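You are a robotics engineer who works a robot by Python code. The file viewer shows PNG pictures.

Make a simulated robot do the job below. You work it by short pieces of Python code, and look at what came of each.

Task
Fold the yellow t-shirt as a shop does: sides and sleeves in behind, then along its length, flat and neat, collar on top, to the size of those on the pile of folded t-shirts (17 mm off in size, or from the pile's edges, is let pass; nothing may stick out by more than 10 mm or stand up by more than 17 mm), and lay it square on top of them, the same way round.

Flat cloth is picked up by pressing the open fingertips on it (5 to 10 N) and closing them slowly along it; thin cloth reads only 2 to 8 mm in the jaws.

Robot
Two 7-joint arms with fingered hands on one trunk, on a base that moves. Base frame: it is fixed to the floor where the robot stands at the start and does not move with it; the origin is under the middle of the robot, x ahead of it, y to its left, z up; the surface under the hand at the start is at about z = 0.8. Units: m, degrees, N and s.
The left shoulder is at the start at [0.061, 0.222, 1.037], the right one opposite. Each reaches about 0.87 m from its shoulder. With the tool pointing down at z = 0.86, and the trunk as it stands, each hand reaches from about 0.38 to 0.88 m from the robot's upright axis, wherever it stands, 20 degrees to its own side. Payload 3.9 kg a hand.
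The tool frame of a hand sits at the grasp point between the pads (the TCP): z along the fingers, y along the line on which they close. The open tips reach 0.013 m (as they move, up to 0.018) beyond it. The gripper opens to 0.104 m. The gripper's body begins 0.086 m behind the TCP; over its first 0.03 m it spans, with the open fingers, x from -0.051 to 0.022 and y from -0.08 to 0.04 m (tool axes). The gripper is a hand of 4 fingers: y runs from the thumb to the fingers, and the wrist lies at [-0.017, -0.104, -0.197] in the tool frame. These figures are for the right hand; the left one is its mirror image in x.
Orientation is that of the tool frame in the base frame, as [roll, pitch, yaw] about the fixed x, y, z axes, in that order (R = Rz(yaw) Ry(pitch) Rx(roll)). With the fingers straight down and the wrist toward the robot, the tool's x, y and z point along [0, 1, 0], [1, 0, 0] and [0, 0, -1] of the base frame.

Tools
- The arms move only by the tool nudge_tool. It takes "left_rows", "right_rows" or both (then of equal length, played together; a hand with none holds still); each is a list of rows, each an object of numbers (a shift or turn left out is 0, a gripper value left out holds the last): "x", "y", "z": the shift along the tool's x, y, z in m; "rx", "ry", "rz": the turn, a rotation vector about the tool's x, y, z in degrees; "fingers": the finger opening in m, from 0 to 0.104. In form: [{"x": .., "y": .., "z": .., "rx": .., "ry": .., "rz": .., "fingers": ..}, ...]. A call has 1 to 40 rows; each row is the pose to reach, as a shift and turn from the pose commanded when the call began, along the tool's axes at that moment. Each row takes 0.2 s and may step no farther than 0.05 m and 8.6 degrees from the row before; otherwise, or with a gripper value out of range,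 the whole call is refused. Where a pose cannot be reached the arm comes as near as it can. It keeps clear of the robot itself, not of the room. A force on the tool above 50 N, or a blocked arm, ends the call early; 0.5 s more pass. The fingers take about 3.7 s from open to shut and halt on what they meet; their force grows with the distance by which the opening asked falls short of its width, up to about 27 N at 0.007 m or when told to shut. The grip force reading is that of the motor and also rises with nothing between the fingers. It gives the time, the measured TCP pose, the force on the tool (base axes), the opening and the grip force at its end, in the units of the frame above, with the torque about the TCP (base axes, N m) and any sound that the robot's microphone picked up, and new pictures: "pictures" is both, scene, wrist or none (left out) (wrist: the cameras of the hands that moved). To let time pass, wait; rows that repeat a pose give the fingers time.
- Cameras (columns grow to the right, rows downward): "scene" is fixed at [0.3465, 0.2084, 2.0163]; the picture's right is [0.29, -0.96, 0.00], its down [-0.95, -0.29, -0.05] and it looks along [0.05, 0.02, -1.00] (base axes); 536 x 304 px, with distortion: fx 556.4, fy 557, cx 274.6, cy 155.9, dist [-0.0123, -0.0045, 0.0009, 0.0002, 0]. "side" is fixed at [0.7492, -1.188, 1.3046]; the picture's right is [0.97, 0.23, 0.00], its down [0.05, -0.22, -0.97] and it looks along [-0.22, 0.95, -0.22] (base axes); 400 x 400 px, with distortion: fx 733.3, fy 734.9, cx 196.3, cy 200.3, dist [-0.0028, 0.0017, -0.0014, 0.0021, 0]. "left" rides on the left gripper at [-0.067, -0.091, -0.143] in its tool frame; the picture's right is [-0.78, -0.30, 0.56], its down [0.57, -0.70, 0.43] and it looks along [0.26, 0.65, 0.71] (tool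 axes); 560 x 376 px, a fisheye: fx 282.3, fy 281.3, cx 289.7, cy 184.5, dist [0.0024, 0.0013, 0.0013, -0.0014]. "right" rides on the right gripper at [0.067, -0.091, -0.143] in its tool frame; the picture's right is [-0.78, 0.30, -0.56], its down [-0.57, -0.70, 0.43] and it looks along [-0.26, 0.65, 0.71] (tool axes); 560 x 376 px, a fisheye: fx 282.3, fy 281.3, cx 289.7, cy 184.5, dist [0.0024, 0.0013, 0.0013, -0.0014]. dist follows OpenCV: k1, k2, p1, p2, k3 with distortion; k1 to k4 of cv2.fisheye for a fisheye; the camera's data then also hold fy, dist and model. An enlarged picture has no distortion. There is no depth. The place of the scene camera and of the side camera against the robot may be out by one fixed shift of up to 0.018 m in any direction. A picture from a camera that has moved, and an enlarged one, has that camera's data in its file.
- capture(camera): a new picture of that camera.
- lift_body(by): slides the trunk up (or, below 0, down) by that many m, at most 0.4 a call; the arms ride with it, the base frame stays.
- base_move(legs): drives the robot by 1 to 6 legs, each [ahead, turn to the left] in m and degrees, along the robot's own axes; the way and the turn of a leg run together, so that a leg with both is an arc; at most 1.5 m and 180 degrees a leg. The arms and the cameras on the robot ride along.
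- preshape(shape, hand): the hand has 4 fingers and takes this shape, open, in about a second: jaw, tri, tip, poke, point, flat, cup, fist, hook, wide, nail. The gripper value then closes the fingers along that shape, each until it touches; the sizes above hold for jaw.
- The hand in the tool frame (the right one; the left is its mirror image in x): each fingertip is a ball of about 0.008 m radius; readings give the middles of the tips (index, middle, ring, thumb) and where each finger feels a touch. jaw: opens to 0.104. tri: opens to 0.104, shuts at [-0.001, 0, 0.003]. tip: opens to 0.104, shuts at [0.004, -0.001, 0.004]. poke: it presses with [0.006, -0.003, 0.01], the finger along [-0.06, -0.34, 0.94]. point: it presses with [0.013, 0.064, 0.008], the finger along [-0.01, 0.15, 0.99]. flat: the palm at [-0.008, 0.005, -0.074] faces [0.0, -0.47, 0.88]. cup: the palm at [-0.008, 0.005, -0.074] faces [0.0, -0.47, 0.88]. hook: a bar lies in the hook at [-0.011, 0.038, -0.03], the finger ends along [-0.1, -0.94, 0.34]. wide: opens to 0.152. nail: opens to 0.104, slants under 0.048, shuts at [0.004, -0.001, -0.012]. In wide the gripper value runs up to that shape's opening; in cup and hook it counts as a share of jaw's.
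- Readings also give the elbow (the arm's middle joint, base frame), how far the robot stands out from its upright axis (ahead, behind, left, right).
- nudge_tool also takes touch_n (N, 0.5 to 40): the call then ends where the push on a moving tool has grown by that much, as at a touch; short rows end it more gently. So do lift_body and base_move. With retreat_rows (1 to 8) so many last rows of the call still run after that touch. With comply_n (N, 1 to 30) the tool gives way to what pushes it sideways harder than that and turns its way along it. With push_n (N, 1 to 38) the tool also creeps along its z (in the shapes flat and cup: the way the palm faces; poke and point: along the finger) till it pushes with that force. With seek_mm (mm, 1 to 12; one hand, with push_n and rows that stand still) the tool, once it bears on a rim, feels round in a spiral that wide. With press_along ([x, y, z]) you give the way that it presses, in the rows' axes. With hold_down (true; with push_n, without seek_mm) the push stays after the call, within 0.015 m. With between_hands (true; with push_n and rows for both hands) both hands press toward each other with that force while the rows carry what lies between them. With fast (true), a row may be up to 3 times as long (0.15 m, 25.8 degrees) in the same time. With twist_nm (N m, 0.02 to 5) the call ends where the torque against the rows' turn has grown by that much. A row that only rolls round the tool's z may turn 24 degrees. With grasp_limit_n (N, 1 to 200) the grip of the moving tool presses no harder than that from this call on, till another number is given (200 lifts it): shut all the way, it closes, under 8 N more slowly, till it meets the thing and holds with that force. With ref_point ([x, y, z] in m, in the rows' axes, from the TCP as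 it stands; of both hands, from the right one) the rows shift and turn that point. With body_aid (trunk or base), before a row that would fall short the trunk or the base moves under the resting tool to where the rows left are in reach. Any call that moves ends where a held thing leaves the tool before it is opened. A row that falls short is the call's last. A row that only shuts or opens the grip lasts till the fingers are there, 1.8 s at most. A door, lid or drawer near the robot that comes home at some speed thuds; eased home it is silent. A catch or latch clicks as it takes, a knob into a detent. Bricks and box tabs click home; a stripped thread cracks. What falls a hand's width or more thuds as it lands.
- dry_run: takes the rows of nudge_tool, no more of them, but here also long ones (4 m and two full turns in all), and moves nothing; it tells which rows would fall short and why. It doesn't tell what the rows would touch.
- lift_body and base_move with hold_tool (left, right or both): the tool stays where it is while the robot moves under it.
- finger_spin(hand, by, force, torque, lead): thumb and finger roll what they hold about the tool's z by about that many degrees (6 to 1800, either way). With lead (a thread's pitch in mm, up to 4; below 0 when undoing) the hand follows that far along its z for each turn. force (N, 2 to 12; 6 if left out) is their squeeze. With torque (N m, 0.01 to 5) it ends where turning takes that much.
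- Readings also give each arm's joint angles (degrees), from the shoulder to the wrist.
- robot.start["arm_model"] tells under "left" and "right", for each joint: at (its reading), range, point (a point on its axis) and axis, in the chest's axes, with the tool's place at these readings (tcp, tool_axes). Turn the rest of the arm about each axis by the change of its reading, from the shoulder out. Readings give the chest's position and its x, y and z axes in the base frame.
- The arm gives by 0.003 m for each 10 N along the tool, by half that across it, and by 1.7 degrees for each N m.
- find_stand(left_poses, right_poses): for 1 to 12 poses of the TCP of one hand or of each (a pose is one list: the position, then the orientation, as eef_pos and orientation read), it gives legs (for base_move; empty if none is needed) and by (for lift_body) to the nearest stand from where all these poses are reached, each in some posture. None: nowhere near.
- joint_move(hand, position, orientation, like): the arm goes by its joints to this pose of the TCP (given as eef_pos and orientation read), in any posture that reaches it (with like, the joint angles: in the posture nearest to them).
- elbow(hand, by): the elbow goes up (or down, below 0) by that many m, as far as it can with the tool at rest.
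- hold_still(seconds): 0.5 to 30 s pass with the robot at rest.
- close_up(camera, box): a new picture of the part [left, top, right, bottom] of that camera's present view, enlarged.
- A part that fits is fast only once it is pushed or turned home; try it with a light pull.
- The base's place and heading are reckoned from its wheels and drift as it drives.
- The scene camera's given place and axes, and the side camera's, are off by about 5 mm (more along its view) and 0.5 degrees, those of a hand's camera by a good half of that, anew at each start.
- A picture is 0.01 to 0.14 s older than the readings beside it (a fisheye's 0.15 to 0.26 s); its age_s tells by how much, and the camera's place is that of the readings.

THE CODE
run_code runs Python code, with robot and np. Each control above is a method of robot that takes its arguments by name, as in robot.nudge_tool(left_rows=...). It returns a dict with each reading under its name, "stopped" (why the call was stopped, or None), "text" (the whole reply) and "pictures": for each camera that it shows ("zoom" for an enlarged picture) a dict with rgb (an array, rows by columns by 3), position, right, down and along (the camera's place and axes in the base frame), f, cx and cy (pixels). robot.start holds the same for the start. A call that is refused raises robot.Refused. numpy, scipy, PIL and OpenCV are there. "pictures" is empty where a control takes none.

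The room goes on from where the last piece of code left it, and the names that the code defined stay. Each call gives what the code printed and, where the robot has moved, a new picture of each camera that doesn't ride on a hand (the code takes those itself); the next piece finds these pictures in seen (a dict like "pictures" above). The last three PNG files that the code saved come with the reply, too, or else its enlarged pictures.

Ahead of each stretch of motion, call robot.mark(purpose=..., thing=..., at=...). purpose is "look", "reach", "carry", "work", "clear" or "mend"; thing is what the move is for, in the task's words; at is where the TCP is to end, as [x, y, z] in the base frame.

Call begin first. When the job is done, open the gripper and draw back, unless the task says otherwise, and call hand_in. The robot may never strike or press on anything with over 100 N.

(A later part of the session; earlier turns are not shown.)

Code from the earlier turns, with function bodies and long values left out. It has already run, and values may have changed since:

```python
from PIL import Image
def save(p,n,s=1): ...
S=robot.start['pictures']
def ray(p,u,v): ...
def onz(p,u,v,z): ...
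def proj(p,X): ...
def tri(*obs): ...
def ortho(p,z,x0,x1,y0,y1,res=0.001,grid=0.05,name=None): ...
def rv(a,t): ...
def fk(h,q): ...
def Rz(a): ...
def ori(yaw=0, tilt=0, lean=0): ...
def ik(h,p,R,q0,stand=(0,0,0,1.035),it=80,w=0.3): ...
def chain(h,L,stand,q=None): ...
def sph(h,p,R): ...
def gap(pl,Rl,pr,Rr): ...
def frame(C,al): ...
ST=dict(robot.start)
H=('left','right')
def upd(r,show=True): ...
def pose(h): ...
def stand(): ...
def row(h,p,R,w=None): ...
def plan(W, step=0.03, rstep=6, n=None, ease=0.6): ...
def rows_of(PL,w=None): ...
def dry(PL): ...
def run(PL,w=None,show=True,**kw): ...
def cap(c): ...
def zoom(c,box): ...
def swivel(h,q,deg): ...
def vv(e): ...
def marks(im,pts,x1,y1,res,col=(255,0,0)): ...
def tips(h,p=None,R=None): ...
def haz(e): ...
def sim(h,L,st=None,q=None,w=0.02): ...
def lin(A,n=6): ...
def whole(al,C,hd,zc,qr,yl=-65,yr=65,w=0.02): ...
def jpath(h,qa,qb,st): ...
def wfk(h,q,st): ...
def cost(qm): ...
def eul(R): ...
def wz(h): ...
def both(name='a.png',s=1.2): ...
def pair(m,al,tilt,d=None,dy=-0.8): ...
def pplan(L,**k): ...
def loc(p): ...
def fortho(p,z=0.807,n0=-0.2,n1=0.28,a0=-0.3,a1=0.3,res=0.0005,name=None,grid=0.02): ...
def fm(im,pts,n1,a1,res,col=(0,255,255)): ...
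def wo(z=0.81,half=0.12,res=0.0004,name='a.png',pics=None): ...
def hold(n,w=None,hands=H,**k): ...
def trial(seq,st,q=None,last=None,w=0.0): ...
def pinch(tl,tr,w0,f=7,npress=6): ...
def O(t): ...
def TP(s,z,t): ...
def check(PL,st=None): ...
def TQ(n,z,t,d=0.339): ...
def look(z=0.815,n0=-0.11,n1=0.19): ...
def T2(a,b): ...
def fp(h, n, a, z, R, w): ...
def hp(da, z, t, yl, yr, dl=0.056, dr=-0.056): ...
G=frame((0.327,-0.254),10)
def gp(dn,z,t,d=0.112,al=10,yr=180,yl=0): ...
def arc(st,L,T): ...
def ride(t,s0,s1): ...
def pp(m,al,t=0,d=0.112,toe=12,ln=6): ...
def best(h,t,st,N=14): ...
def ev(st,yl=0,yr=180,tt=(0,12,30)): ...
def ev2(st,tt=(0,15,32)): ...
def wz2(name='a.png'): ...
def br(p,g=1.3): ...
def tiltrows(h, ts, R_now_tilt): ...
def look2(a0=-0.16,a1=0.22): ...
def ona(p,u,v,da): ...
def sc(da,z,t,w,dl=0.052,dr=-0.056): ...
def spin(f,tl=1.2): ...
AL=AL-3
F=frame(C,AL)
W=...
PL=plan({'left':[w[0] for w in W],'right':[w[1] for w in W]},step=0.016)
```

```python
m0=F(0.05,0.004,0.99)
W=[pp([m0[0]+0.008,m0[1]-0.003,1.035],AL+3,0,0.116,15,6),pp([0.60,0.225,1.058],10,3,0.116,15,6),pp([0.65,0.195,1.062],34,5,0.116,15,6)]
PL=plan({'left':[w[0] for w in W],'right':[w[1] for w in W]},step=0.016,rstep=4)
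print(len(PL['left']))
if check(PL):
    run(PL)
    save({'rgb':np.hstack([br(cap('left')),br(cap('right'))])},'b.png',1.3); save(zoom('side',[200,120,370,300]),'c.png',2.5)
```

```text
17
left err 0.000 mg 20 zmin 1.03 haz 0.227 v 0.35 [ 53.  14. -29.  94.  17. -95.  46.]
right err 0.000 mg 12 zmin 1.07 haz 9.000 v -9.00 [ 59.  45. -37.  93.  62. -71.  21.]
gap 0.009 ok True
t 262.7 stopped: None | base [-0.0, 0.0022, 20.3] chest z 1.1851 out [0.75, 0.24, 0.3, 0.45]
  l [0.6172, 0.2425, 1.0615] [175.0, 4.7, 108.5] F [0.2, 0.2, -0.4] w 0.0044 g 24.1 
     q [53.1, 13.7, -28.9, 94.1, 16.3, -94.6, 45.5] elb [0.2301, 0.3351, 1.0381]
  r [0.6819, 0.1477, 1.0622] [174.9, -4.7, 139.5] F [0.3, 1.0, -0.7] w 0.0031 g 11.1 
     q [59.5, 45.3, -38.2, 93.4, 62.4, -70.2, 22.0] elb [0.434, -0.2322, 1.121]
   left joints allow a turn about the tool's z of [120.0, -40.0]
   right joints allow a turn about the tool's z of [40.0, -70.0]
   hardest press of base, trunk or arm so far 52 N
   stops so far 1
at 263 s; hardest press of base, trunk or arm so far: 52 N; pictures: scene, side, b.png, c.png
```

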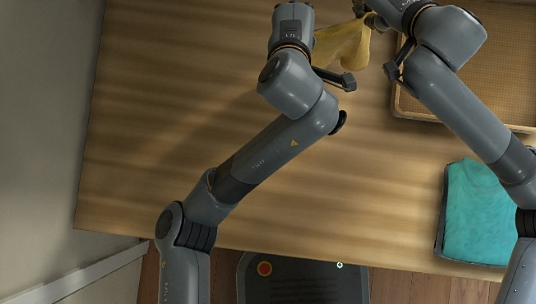

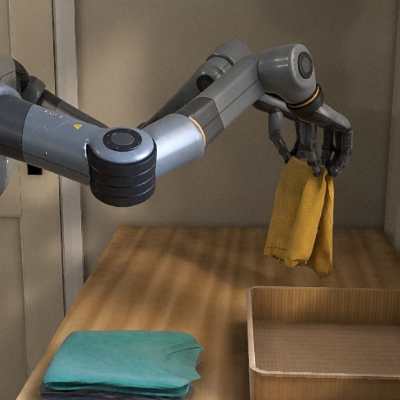

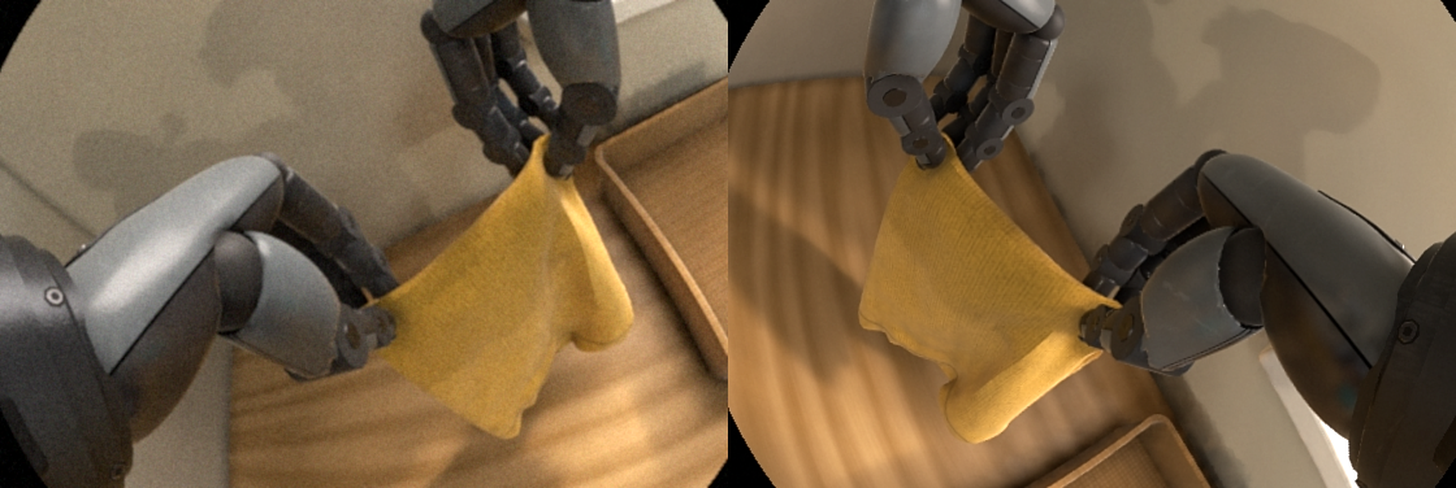

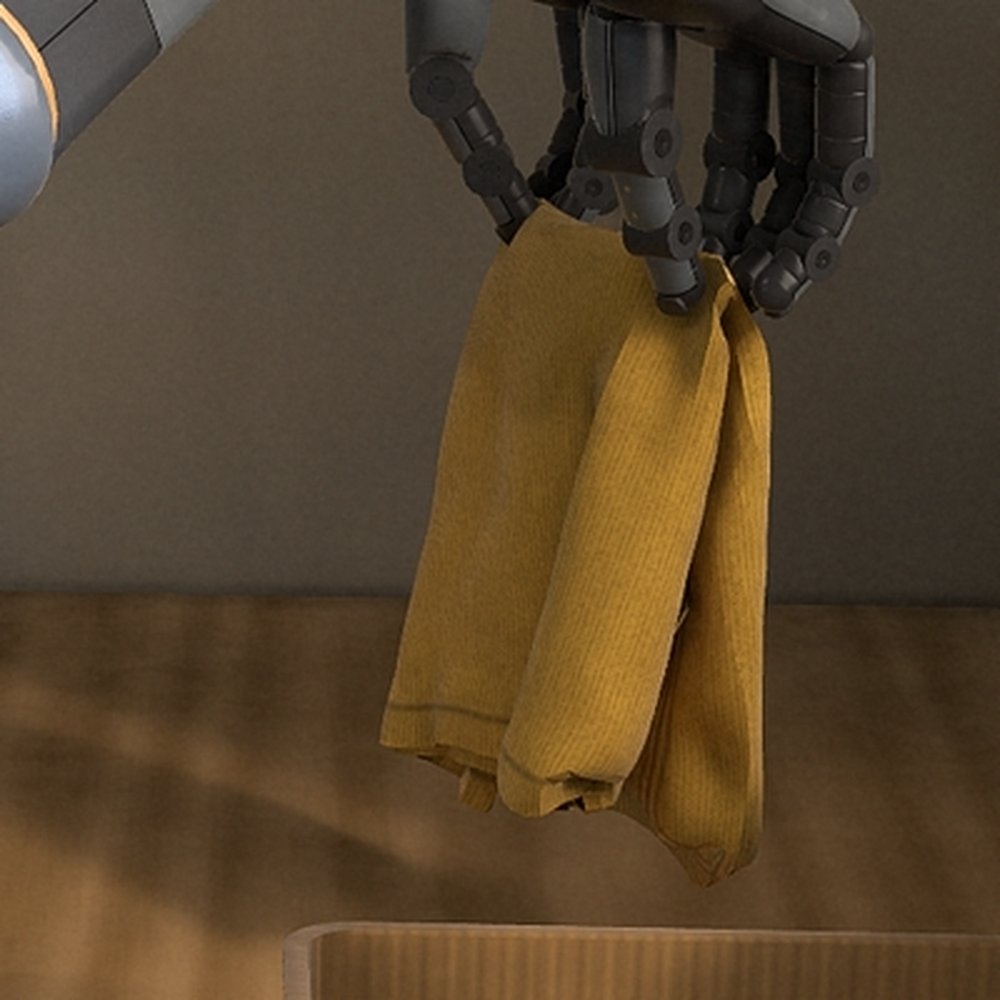

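```python
upd(robot.lift_body(by=0.07),False)
print([(ST[h+'_eef_pos'],ST[h+'_width'],ST[h+'_grasp_force']) for h in H])
r=upd(robot.base_move(legs=[[-0.2,-30]]))
save({'rgb':np.hstack([br(cap('left')),br(cap('right'))])},'b.png',1.3); save(cap('side'),'c.png',2.5)
```

```text
[([0.617, 0.2428, 1.1315], 0.0044, 24.1), ([0.6822, 0.1474, 1.1312], 0.0031, 10.5)]
t 267.6 stopped: None | base [-0.1927, -0.0195, -10.3] chest z 1.2552 out [0.75, 0.24, 0.3, 0.45]
  l [0.4618, -0.1236, 1.1316] [174.8, 4.9, 77.9] F [0.2, 0.0, -0.8] w 0.0042 g 24.2 
     q [52.9, 13.8, -28.9, 94.3, 16.3, -94.3, 45.5] elb [0.175, 0.154, 1.108]
  r [0.4692, -0.239, 1.1316] [174.9, -4.7, 108.9] F [0.7, 0.6, -0.8] w 0.0029 g 10.5 
     q [59.3, 45.3, -38.1, 93.4, 62.3, -70.2, 22.0] elb [0.0621, -0.4399, 1.191]
   hardest press of base, trunk or arm so far 52 N
   stops so far 1
at 268 s; hardest press of base, trunk or arm so far: 52 N; pictures: scene, side, b.png, c.png
```

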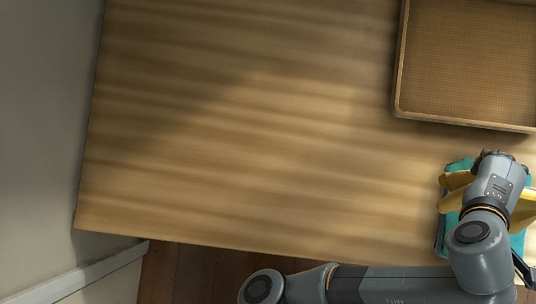

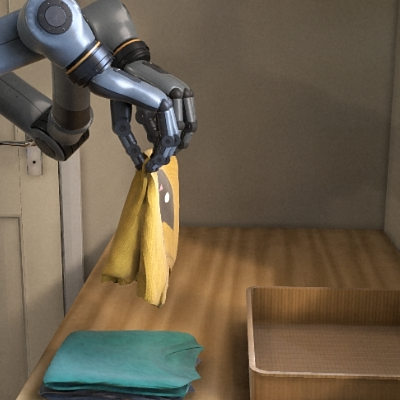

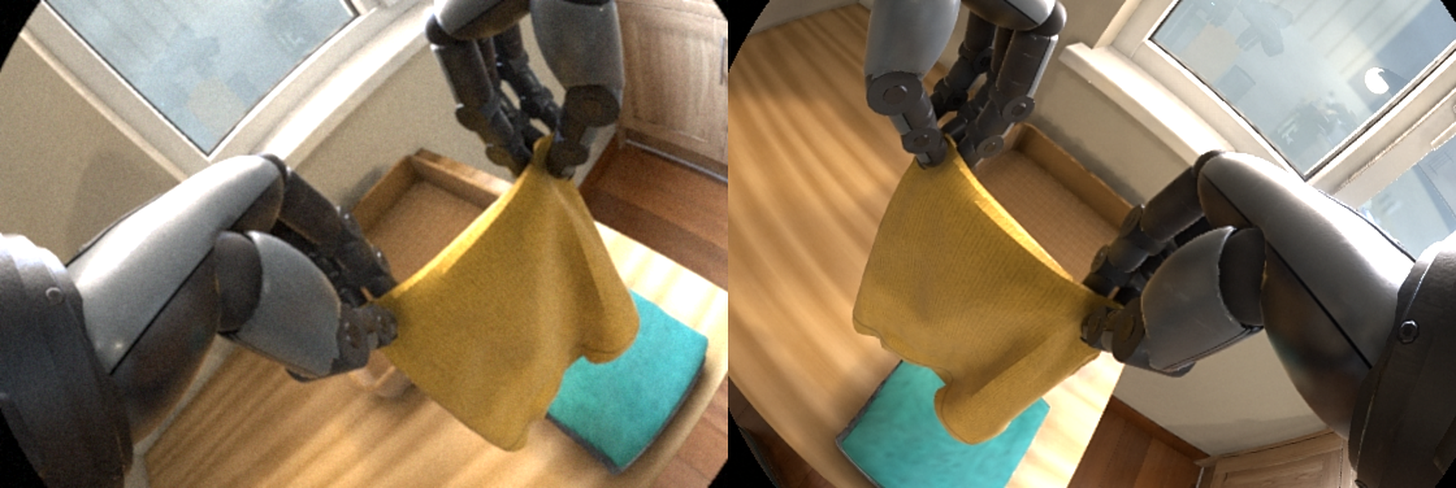

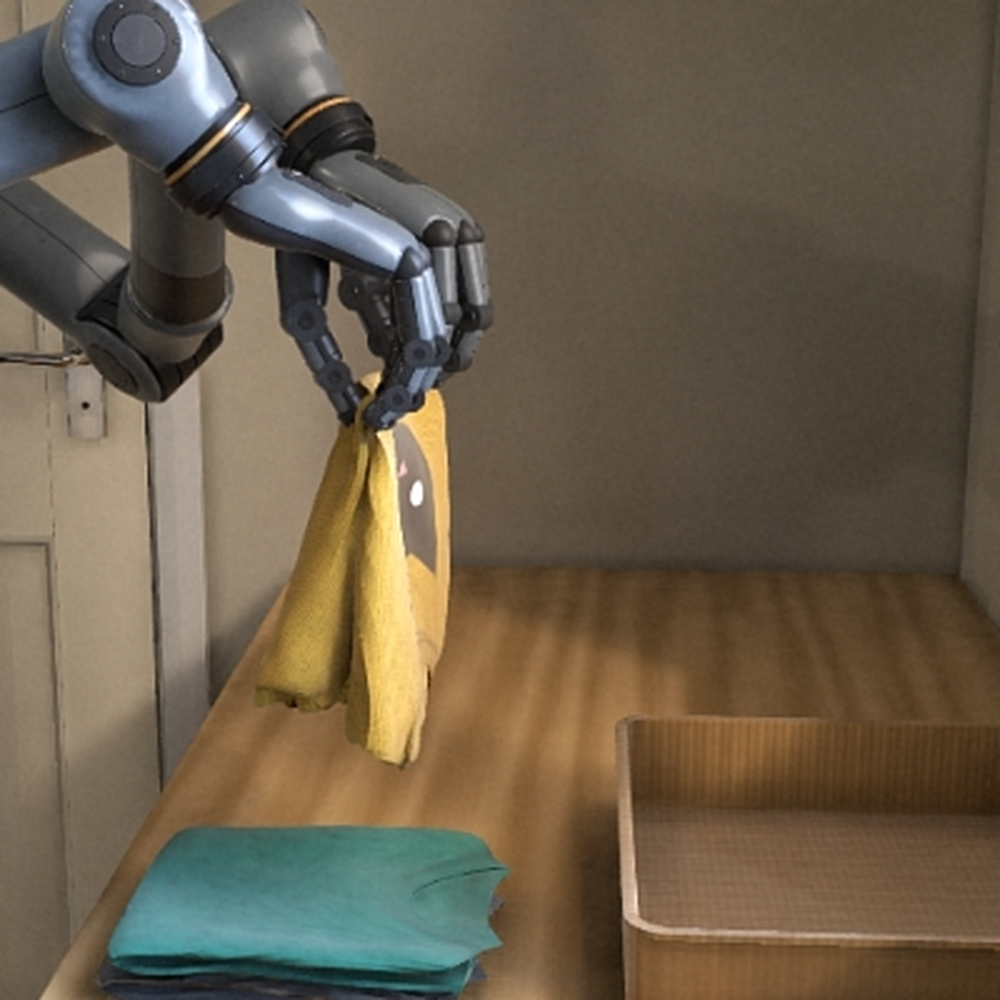

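```python
zl=zoom('left',[400,200,560,376]); zr=zoom('right',[70,240,270,376]); sd=zoom('side',[20,140,240,400])
save({'rgb':np.hstack([zl['rgb'],zr['rgb']])},'a.png',1.25); save(sd,'b.png',2.5); print(zl['rgb'].shape,zr['rgb'].shape,sd['rgb'].shape)
C,AL=(0.327,-0.254),10; F=frame(C,AL); av=Rz(AL)@[0,1.,0]; nv=Rz(AL)@[1.,0,0]
ims=[fortho(p,0.834,n0=-0.05,n1=0.26,a0=-0.13,a1=0.13,res=0.0005) for p in (cap('left'),cap('right'),S['scene'] if 'scene' in S else None)]
Image.fromarray(np.hstack(ims)).save('c.png')
```

```text
(560, 560, 3) (560, 560, 3) (400, 400, 3)
at 270 s; hardest press of base, trunk or arm so far: 52 N; pictures: a.png, b.png, c.png
```

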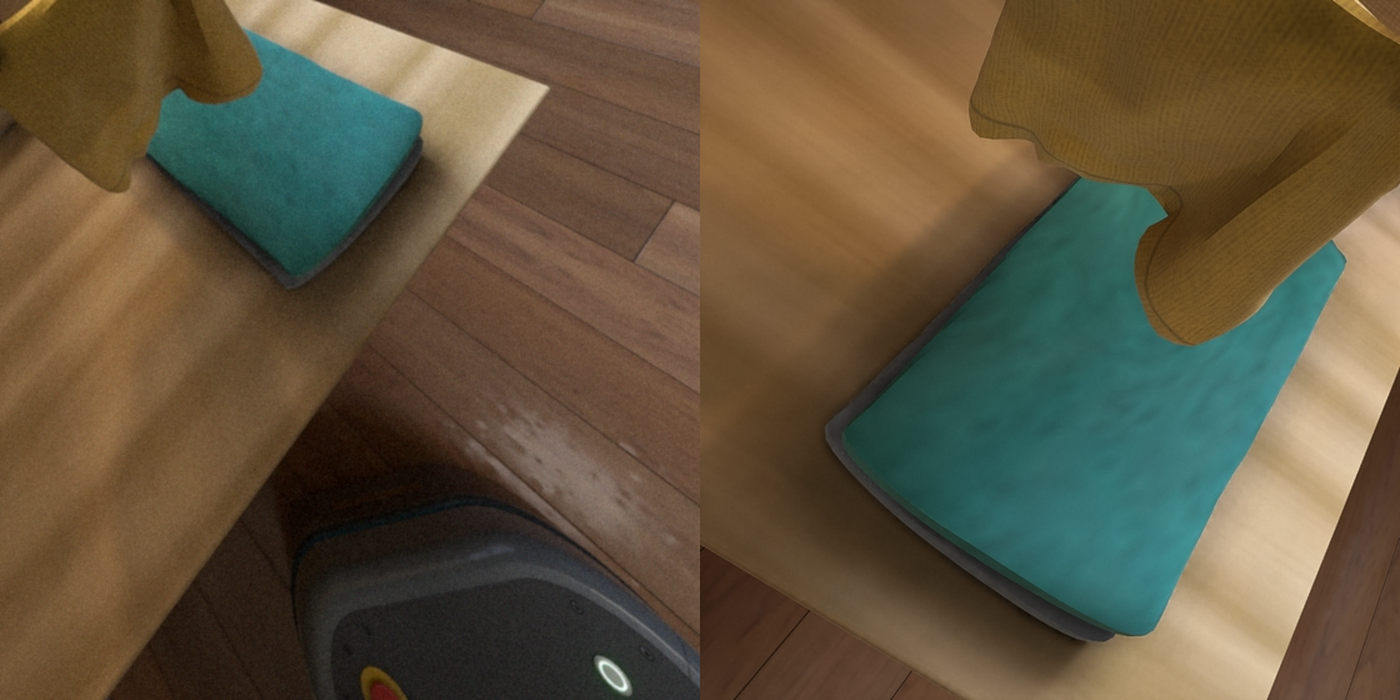

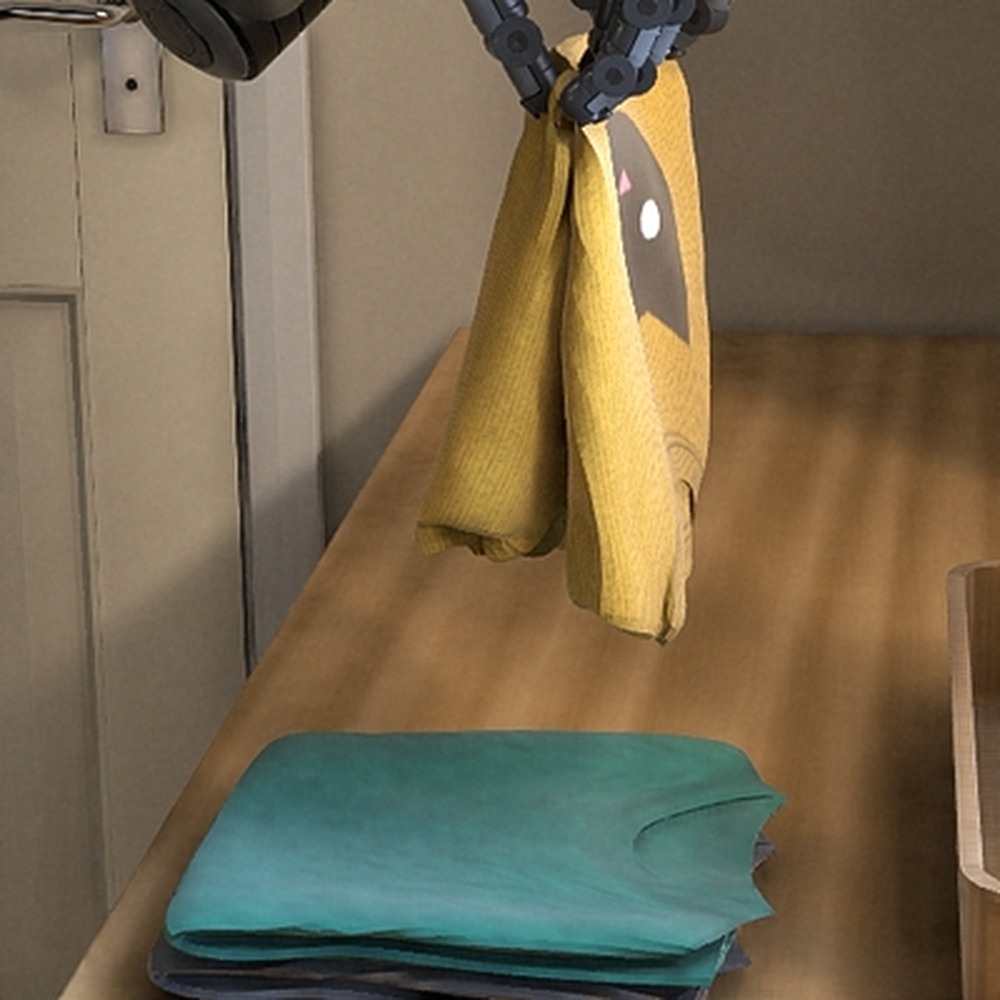

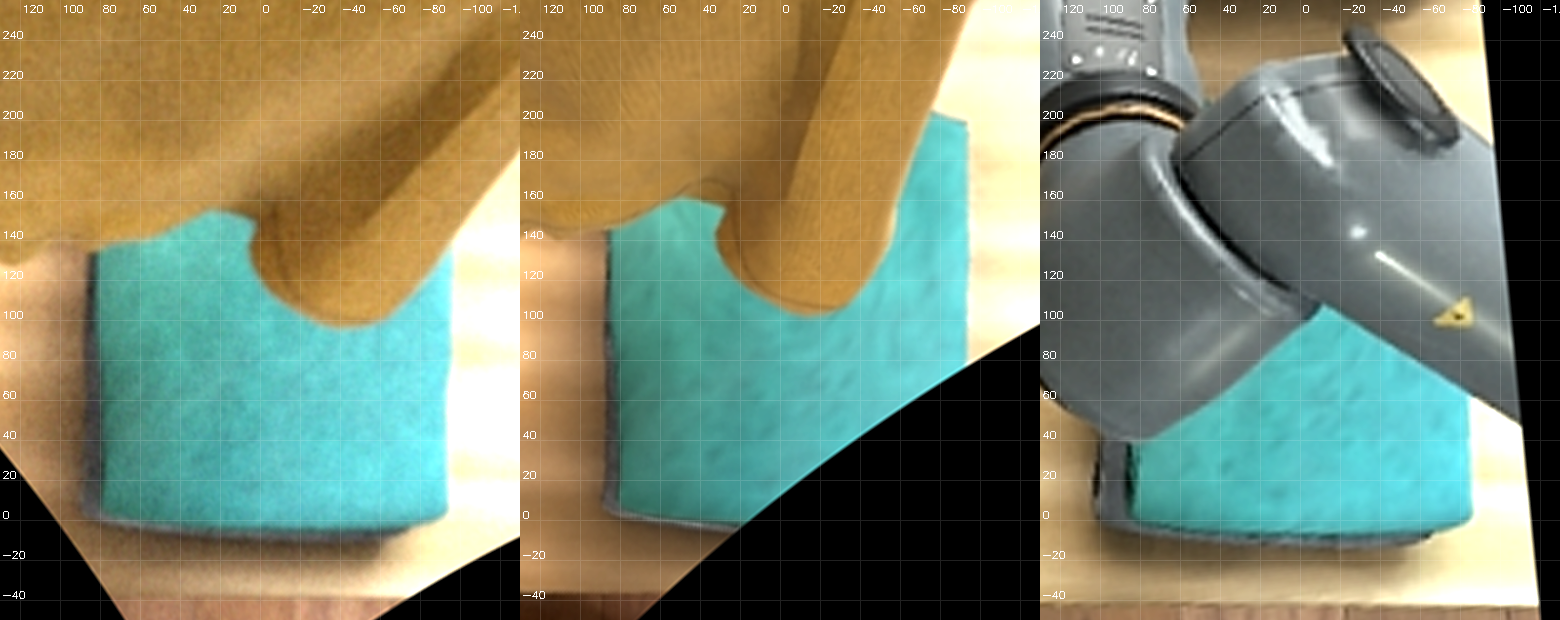

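```python
DA=-0.004
def P_(dn,z,t,d=0.117,da=None,al=10): return pp(F(dn,DA if da is None else da,z),al,t,d,15,6)
W=[P_(0.195,1.115,11,da=0.015,al=8),P_(0.238,1.075,16),P_(0.247,1.04,18),P_(0.24,1.022,19)]
PL=plan({'left':[w[0] for w in W],'right':[w[1] for w in W]},step=0.016,rstep=4)
print(len(PL['left']))
def look3():
    save(zoom('side',[20,190,260,400]),'c.png',2.5); save({'rgb':np.hstack([br(cap('left'),1.1),br(cap('right'),1.1)])},'b.png',1.3)
if check(PL):
    dry(PL)
```

```text
14
left err 0.000 mg 22 zmin 1.10 haz 0.409 v 0.12 [ 54.  10. -42.  67.  -2. -65.  60.]
right err 0.000 mg 46 zmin 1.16 haz 9.000 v -9.00 [ 58.  32. -40.  62.  68. -43. -11.]
gap 0.010 ok True
every row is in reach
left fingertips at the last pose, as now bent (base frame): [[0.564, -0.168, 1.022], [0.566, -0.149, 1.022], [0.561, -0.13, 1.024], [0.549, -0.158, 1.02]]
right fingertips at the last pose, as now bent (base frame): [[0.58, -0.262, 1.022], [0.588, -0.279, 1.022], [0.59, -0.299, 1.023], [0.568, -0.278, 1.018]]
gap 0.009996864101154423
at 270 s; hardest press of base, trunk or arm so far: 52 N; pictures: scene, side
```

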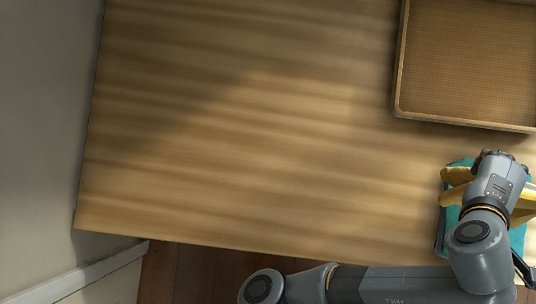

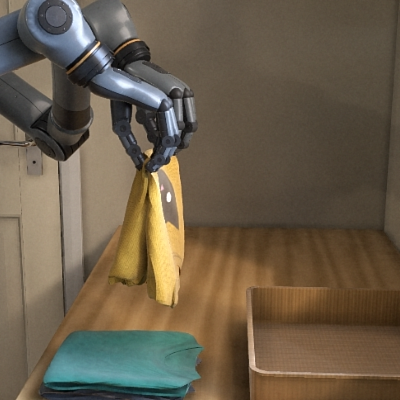

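```python
robot.mark(purpose='carry',thing='yellow t-shirt: lay it on the pile of folded t-shirts',at=list(F(0.008,DA+0.058,0.862)))
run(PL); look3()
```

```text
t 273.7 stopped: None | base [-0.1925, -0.0196, -10.3] chest z 1.2552 out [0.85, 0.24, 0.3, 0.39]
  l [0.5539, -0.1597, 1.0219] [161.5, 0.8, 83.7] F [0.3, -0.7, -1.4] w 0.0042 g 23.7 
     q [54.7, 11.5, -44.9, 67.1, -0.1, -65.4, 61.9] elb [0.1721, 0.1349, 1.1079]
  r [0.5737, -0.2745, 1.0228] [161.5, -1.0, 116.1] F [0.8, 0.7, -1.0] w 0.0026 g 11.0 
     q [57.9, 32.1, -38.5, 62.1, 67.3, -43.2, -11.3] elb [0.0859, -0.388, 1.1561]
   left joints allow a turn about the tool's z of [90.0, -50.0]
   right joints allow a turn about the tool's z of [30.0, -20.0]
   hardest press of base, trunk or arm so far 52 N
   stops so far 1
at 274 s; hardest press of base, trunk or arm so far: 52 N; pictures: scene, side, c.png, b.png
```

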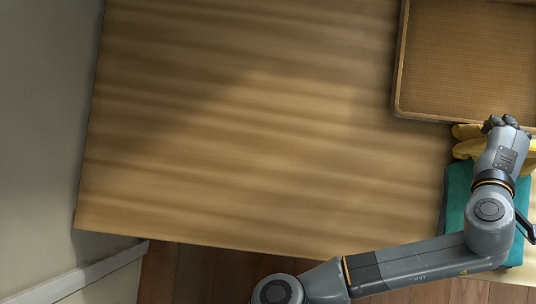

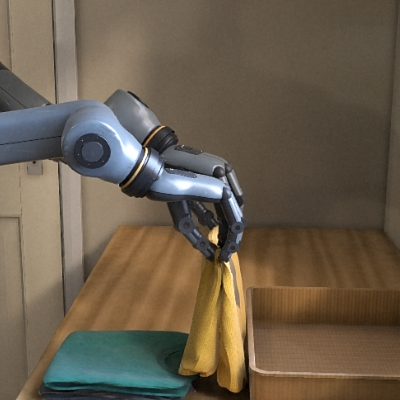

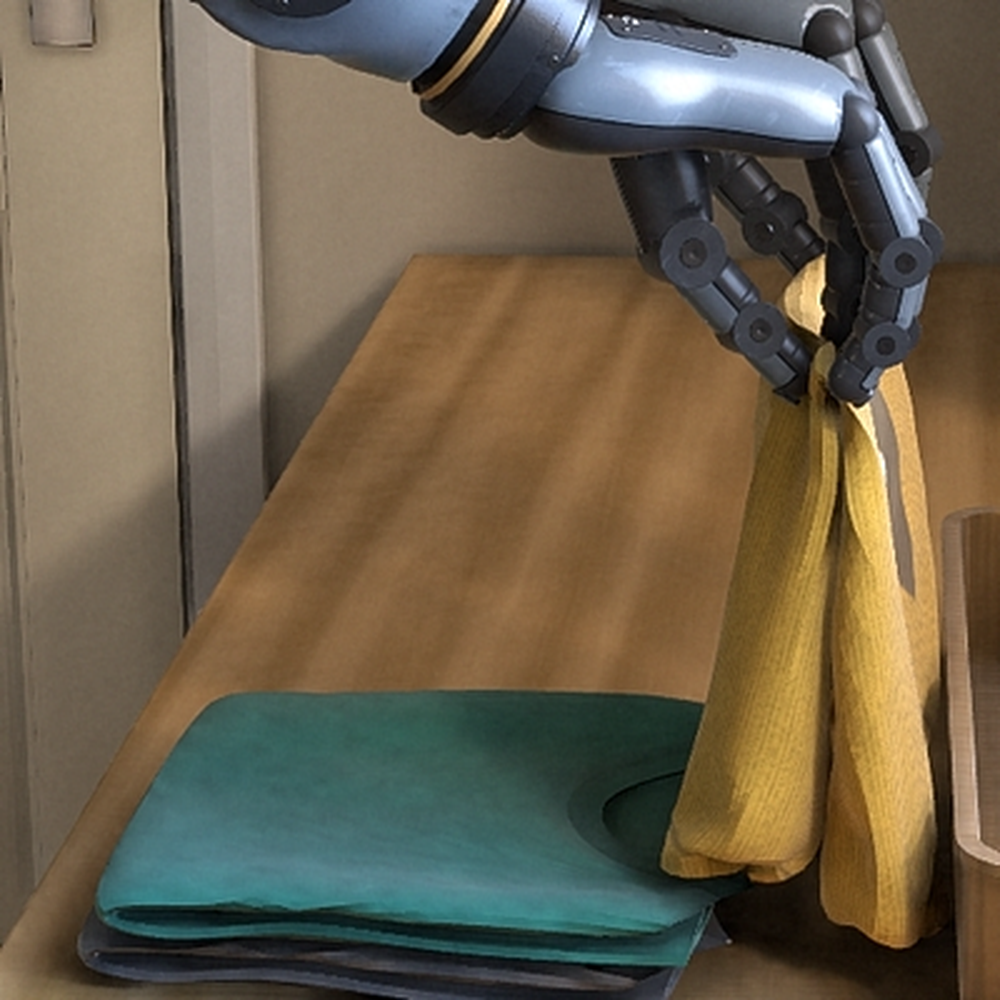

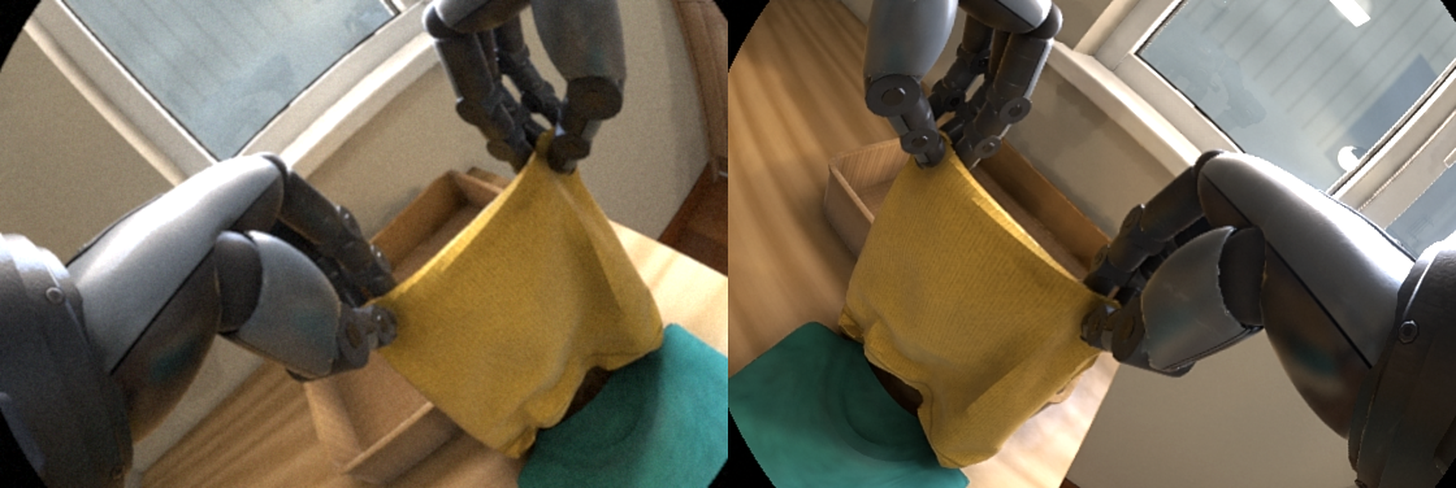

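```python
W=[P_(0.21,1.02,20),P_(0.17,1.012,21),P_(0.135,0.995,23)]
PL=plan({'left':[w[0] for w in W],'right':[w[1] for w in W]},step=0.013,rstep=4)
print(len(PL['left']))
if check(PL):
    run(PL,show=False); print([(ST[h+'_width'],ST[h+'_grasp_force'],ST[h+'_force']) for h in H]); look3()
```

```text
11
left err 0.000 mg 35 zmin 1.05 haz 0.377 v 0.13 [ 42.  12. -52.  86. -14. -76.  69.]
right err 0.000 mg 49 zmin 1.10 haz 9.000 v -9.00 [ 35.  46. -34.  95.  56. -39.   1.]
gap 0.010 ok True
[(0.0042, 23.9, [0.3, -0.6, -1.3]), (0.0015, 10.4, [0.8, 0.9, -0.7])]
at 277 s; hardest press of base, trunk or arm so far: 52 N; pictures: scene, side, c.png, b.png
```

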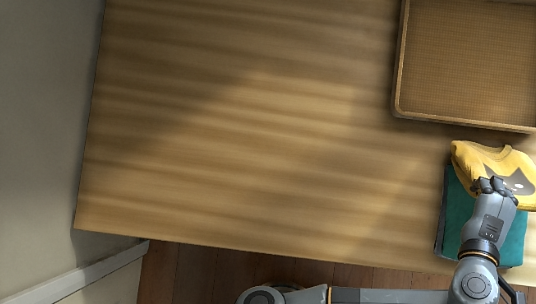

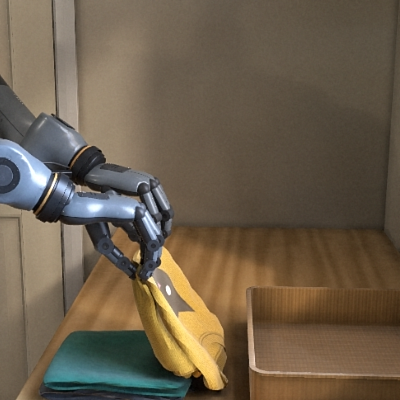

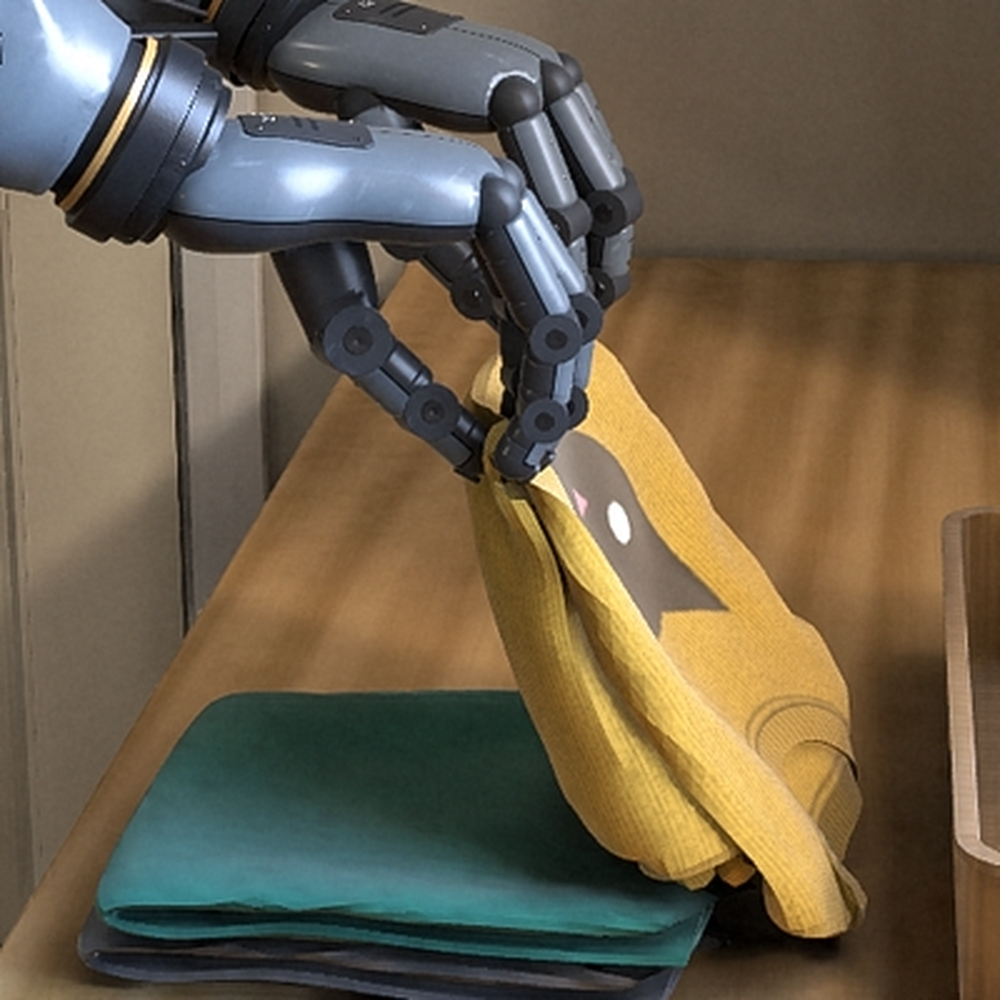

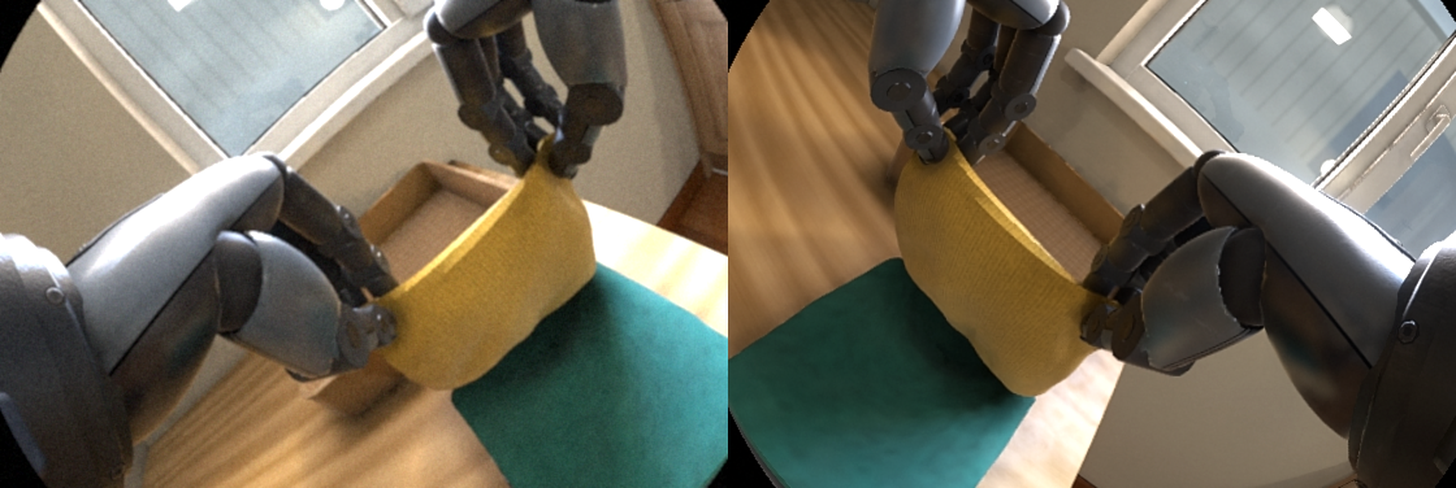

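```python
W=[P_(0.095,0.967,26),P_(0.056,0.93,30),P_(0.028,0.897,34)]
PL=plan({'left':[w[0] for w in W],'right':[w[1] for w in W]},step=0.014,rstep=4)
print(len(PL['left']))
def look4():
    Zs=zoom('scene',[400,110,536,304]); fortho(Zs,0.855,n0=-0.05,n1=0.28,a0=-0.13,a1=0.14,res=0.0004,name='a.png'); look3()
if check(PL):
    run(PL,show=False); print([(ST[h+'_width'],ST[h+'_grasp_force'],ST[h+'_force']) for h in H]); look4()
```

```text
13
left err 0.000 mg 34 zmin 1.01 haz 0.342 v 0.15 [ 30.  11. -70.  85. -39. -78.  89.]
right err 0.000 mg 37 zmin 1.06 haz 9.000 v -9.00 [  7.  50. -31. 107.  46. -14.  -3.]
gap 0.009 ok True
[(0.0042, 24.5, [0.0, 0.7, -1.2]), (0.0015, 10.9, [0.7, 0.7, -0.5])]
at 281 s; hardest press of base, trunk or arm so far: 52 N; pictures: scene, side, a.png, c.png, b.png
```

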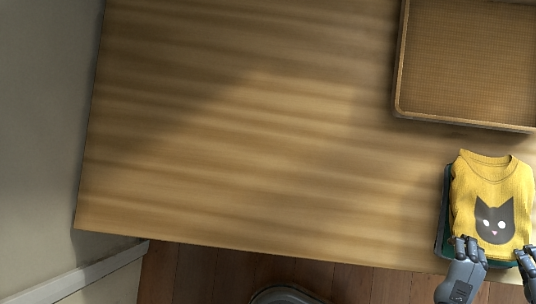

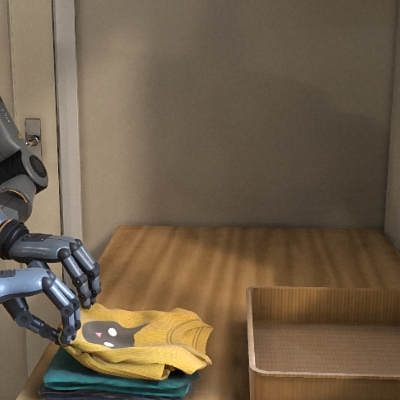

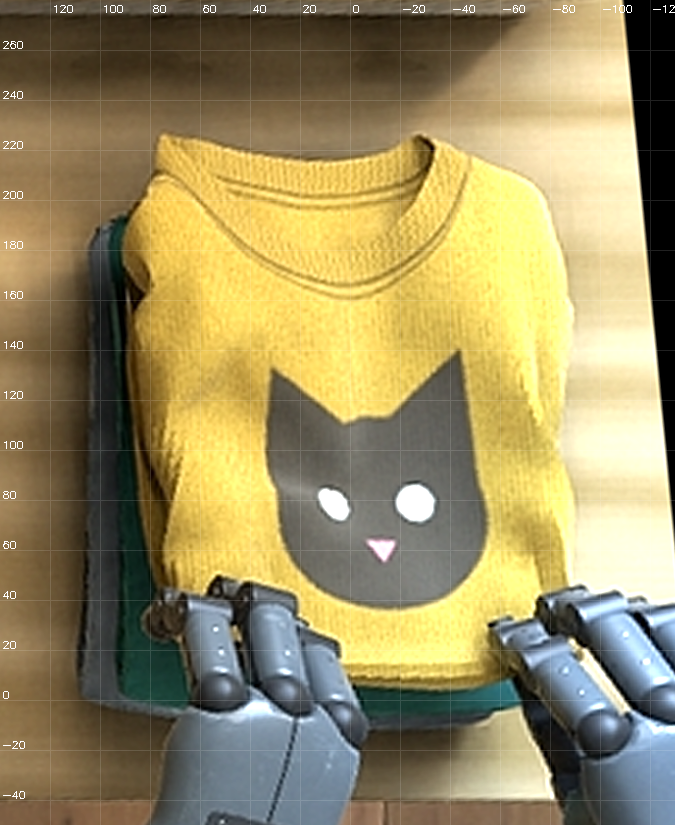

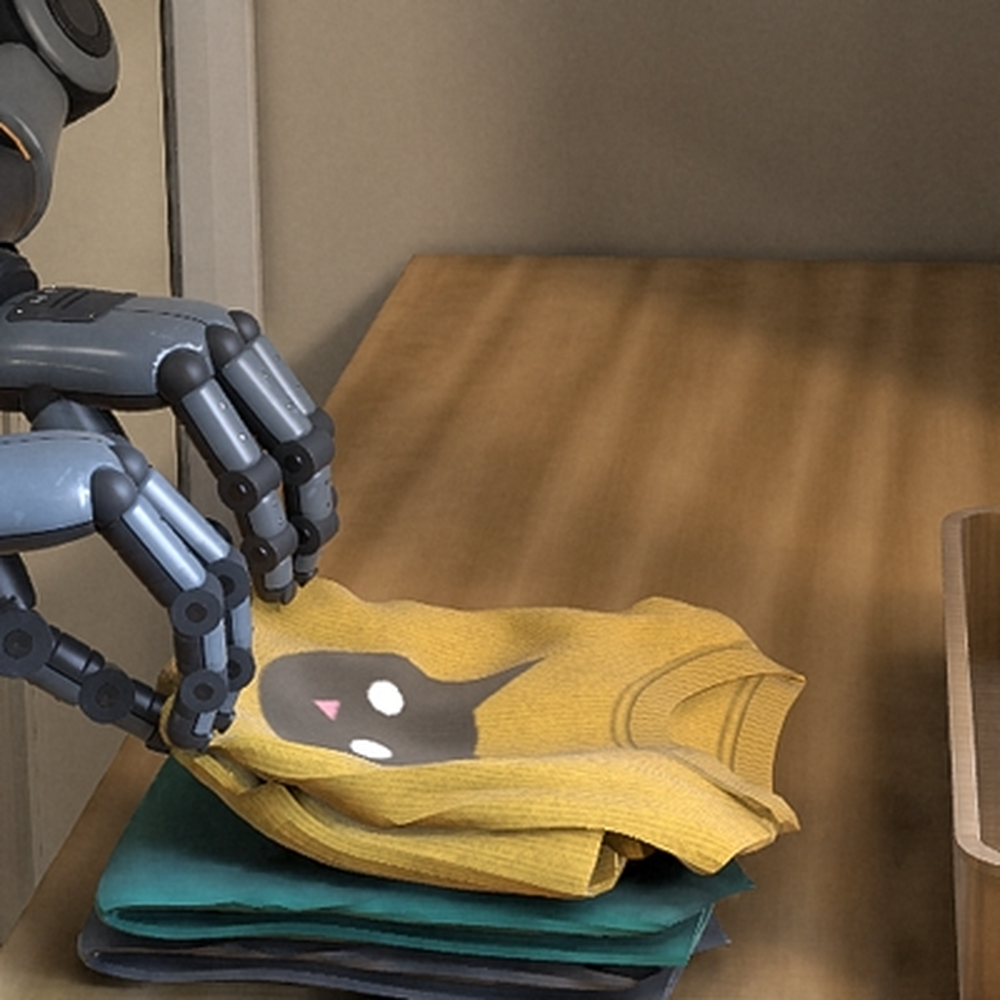

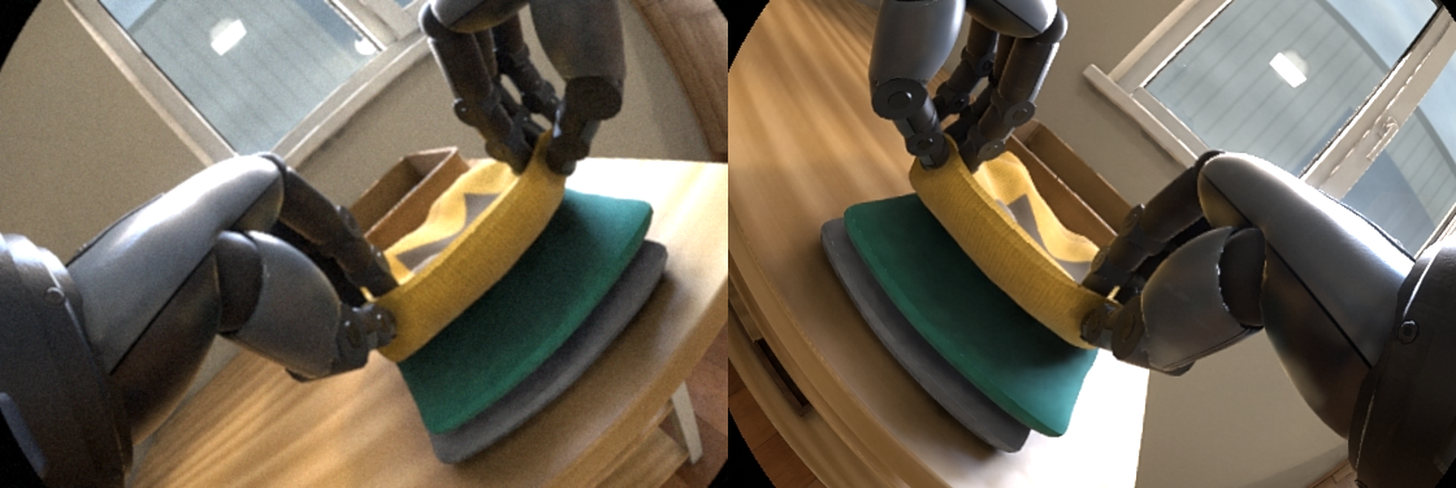

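```python
def fpose(dn,z,t,w,d=0.117):
    # poses that put the fingers' side of each pinch at (dn,z)
    out=[]
    for p,R in P_(dn,z,t,d):
        out.append((p-R@[0,0.008+w/2,0.004],R))
    return out
print([np.round([*loc(t),t[2]],3) for t in tips('left')])
seq=[(0.035,0.893,35,0.003),(0.031,0.882,36,0.003),(0.029,0.873,36,0.003),(0.028,0.868,35,0.003),(0.028,0.867,32,0.009),(0.028,0.868,28,0.015),(0.028,0.871,24,0.021),(0.029,0.877,20,0.027),(0.032,0.887,16,0.032),(0.037,0.898,12,0.036),(0.042,0.906,10,0.04),(0.044,0.909,9,0.04)]
W=[fpose(*s) for s in seq]
PL={'left':[w[0] for w in W],'right':[w[1] for w in W]}
for s,w_ in zip(seq,W):
    p,R=w_[0]; th=p+R@[0,-0.008-s[3]/2,0.003]; print(np.round([loc(p)[0],p[2],loc(th)[0],th[2]-0.01],3))
print(check(PL))
```

```text
[array([0.038, 0.044, 0.898]), array([0.042, 0.061, 0.9  ]), array([0.04 , 0.082, 0.9  ]), array([0.024, 0.056, 0.892])]
[0.025 0.891 0.019 0.873]
[0.021 0.88  0.016 0.862]
[0.019 0.871 0.014 0.853]
[0.018 0.866 0.012 0.848]
[0.016 0.864 0.007 0.845]
[0.013 0.865 0.001 0.845]
[ 0.01   0.867 -0.005  0.847]
[ 0.008  0.874 -0.01   0.854]
[ 0.009  0.884 -0.013  0.865]
[ 0.012  0.897 -0.012  0.879]
[ 0.015  0.905 -0.011  0.888]
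[ 0.017  0.909 -0.01   0.892]
left err 0.000 mg 32 zmin 1.00 haz 0.335 v 0.16 [ 29.   9. -57.  95. -13. -83.  73.]
right err 0.000 mg 36 zmin 1.06 haz 9.000 v -9.00 [ 21.  57. -36. 108.  58. -43.   5.]
gap 0.016 ok True
True
at 281 s; hardest press of base, trunk or arm so far: 52 N; pictures: none, as the robot has not moved
```

```python
W=[fpose(*s,d=0.112) for s in seq]
PL={'left':[w[0] for w in W],'right':[w[1] for w in W]}
print(np.round(PL['left'][0][0]-pose('left')[0],4),np.round(PL['right'][0][0]-pose('right')[0],4))
if check(PL):
    run(PL,[0. if s[3]<0.004 else s[3] for s in seq],show=False); print([(ST[h+'_width'],ST[h+'_grasp_force'],ST[h+'_force']) for h in H]); look4()
```

```text
[-0.0029  0.0002 -0.0049] [-0.0022 -0.0008 -0.0061]
left err 0.000 mg 31 zmin 1.00 haz 0.338 v 0.16 [ 29.   8. -57.  94. -13. -82.  73.]
right err 0.000 mg 36 zmin 1.06 haz 9.000 v -9.00 [ 21.  57. -35. 108.  58. -43.   6.]
gap 0.011 ok True
[(0.0367, 0.1, [0.1, 0.6, -0.4]), (0.0376, 0.1, [0.6, 0.0, -0.4])]
at 288 s; hardest press of base, trunk or arm so far: 52 N; pictures: scene, side, a.png, c.png, b.png
```

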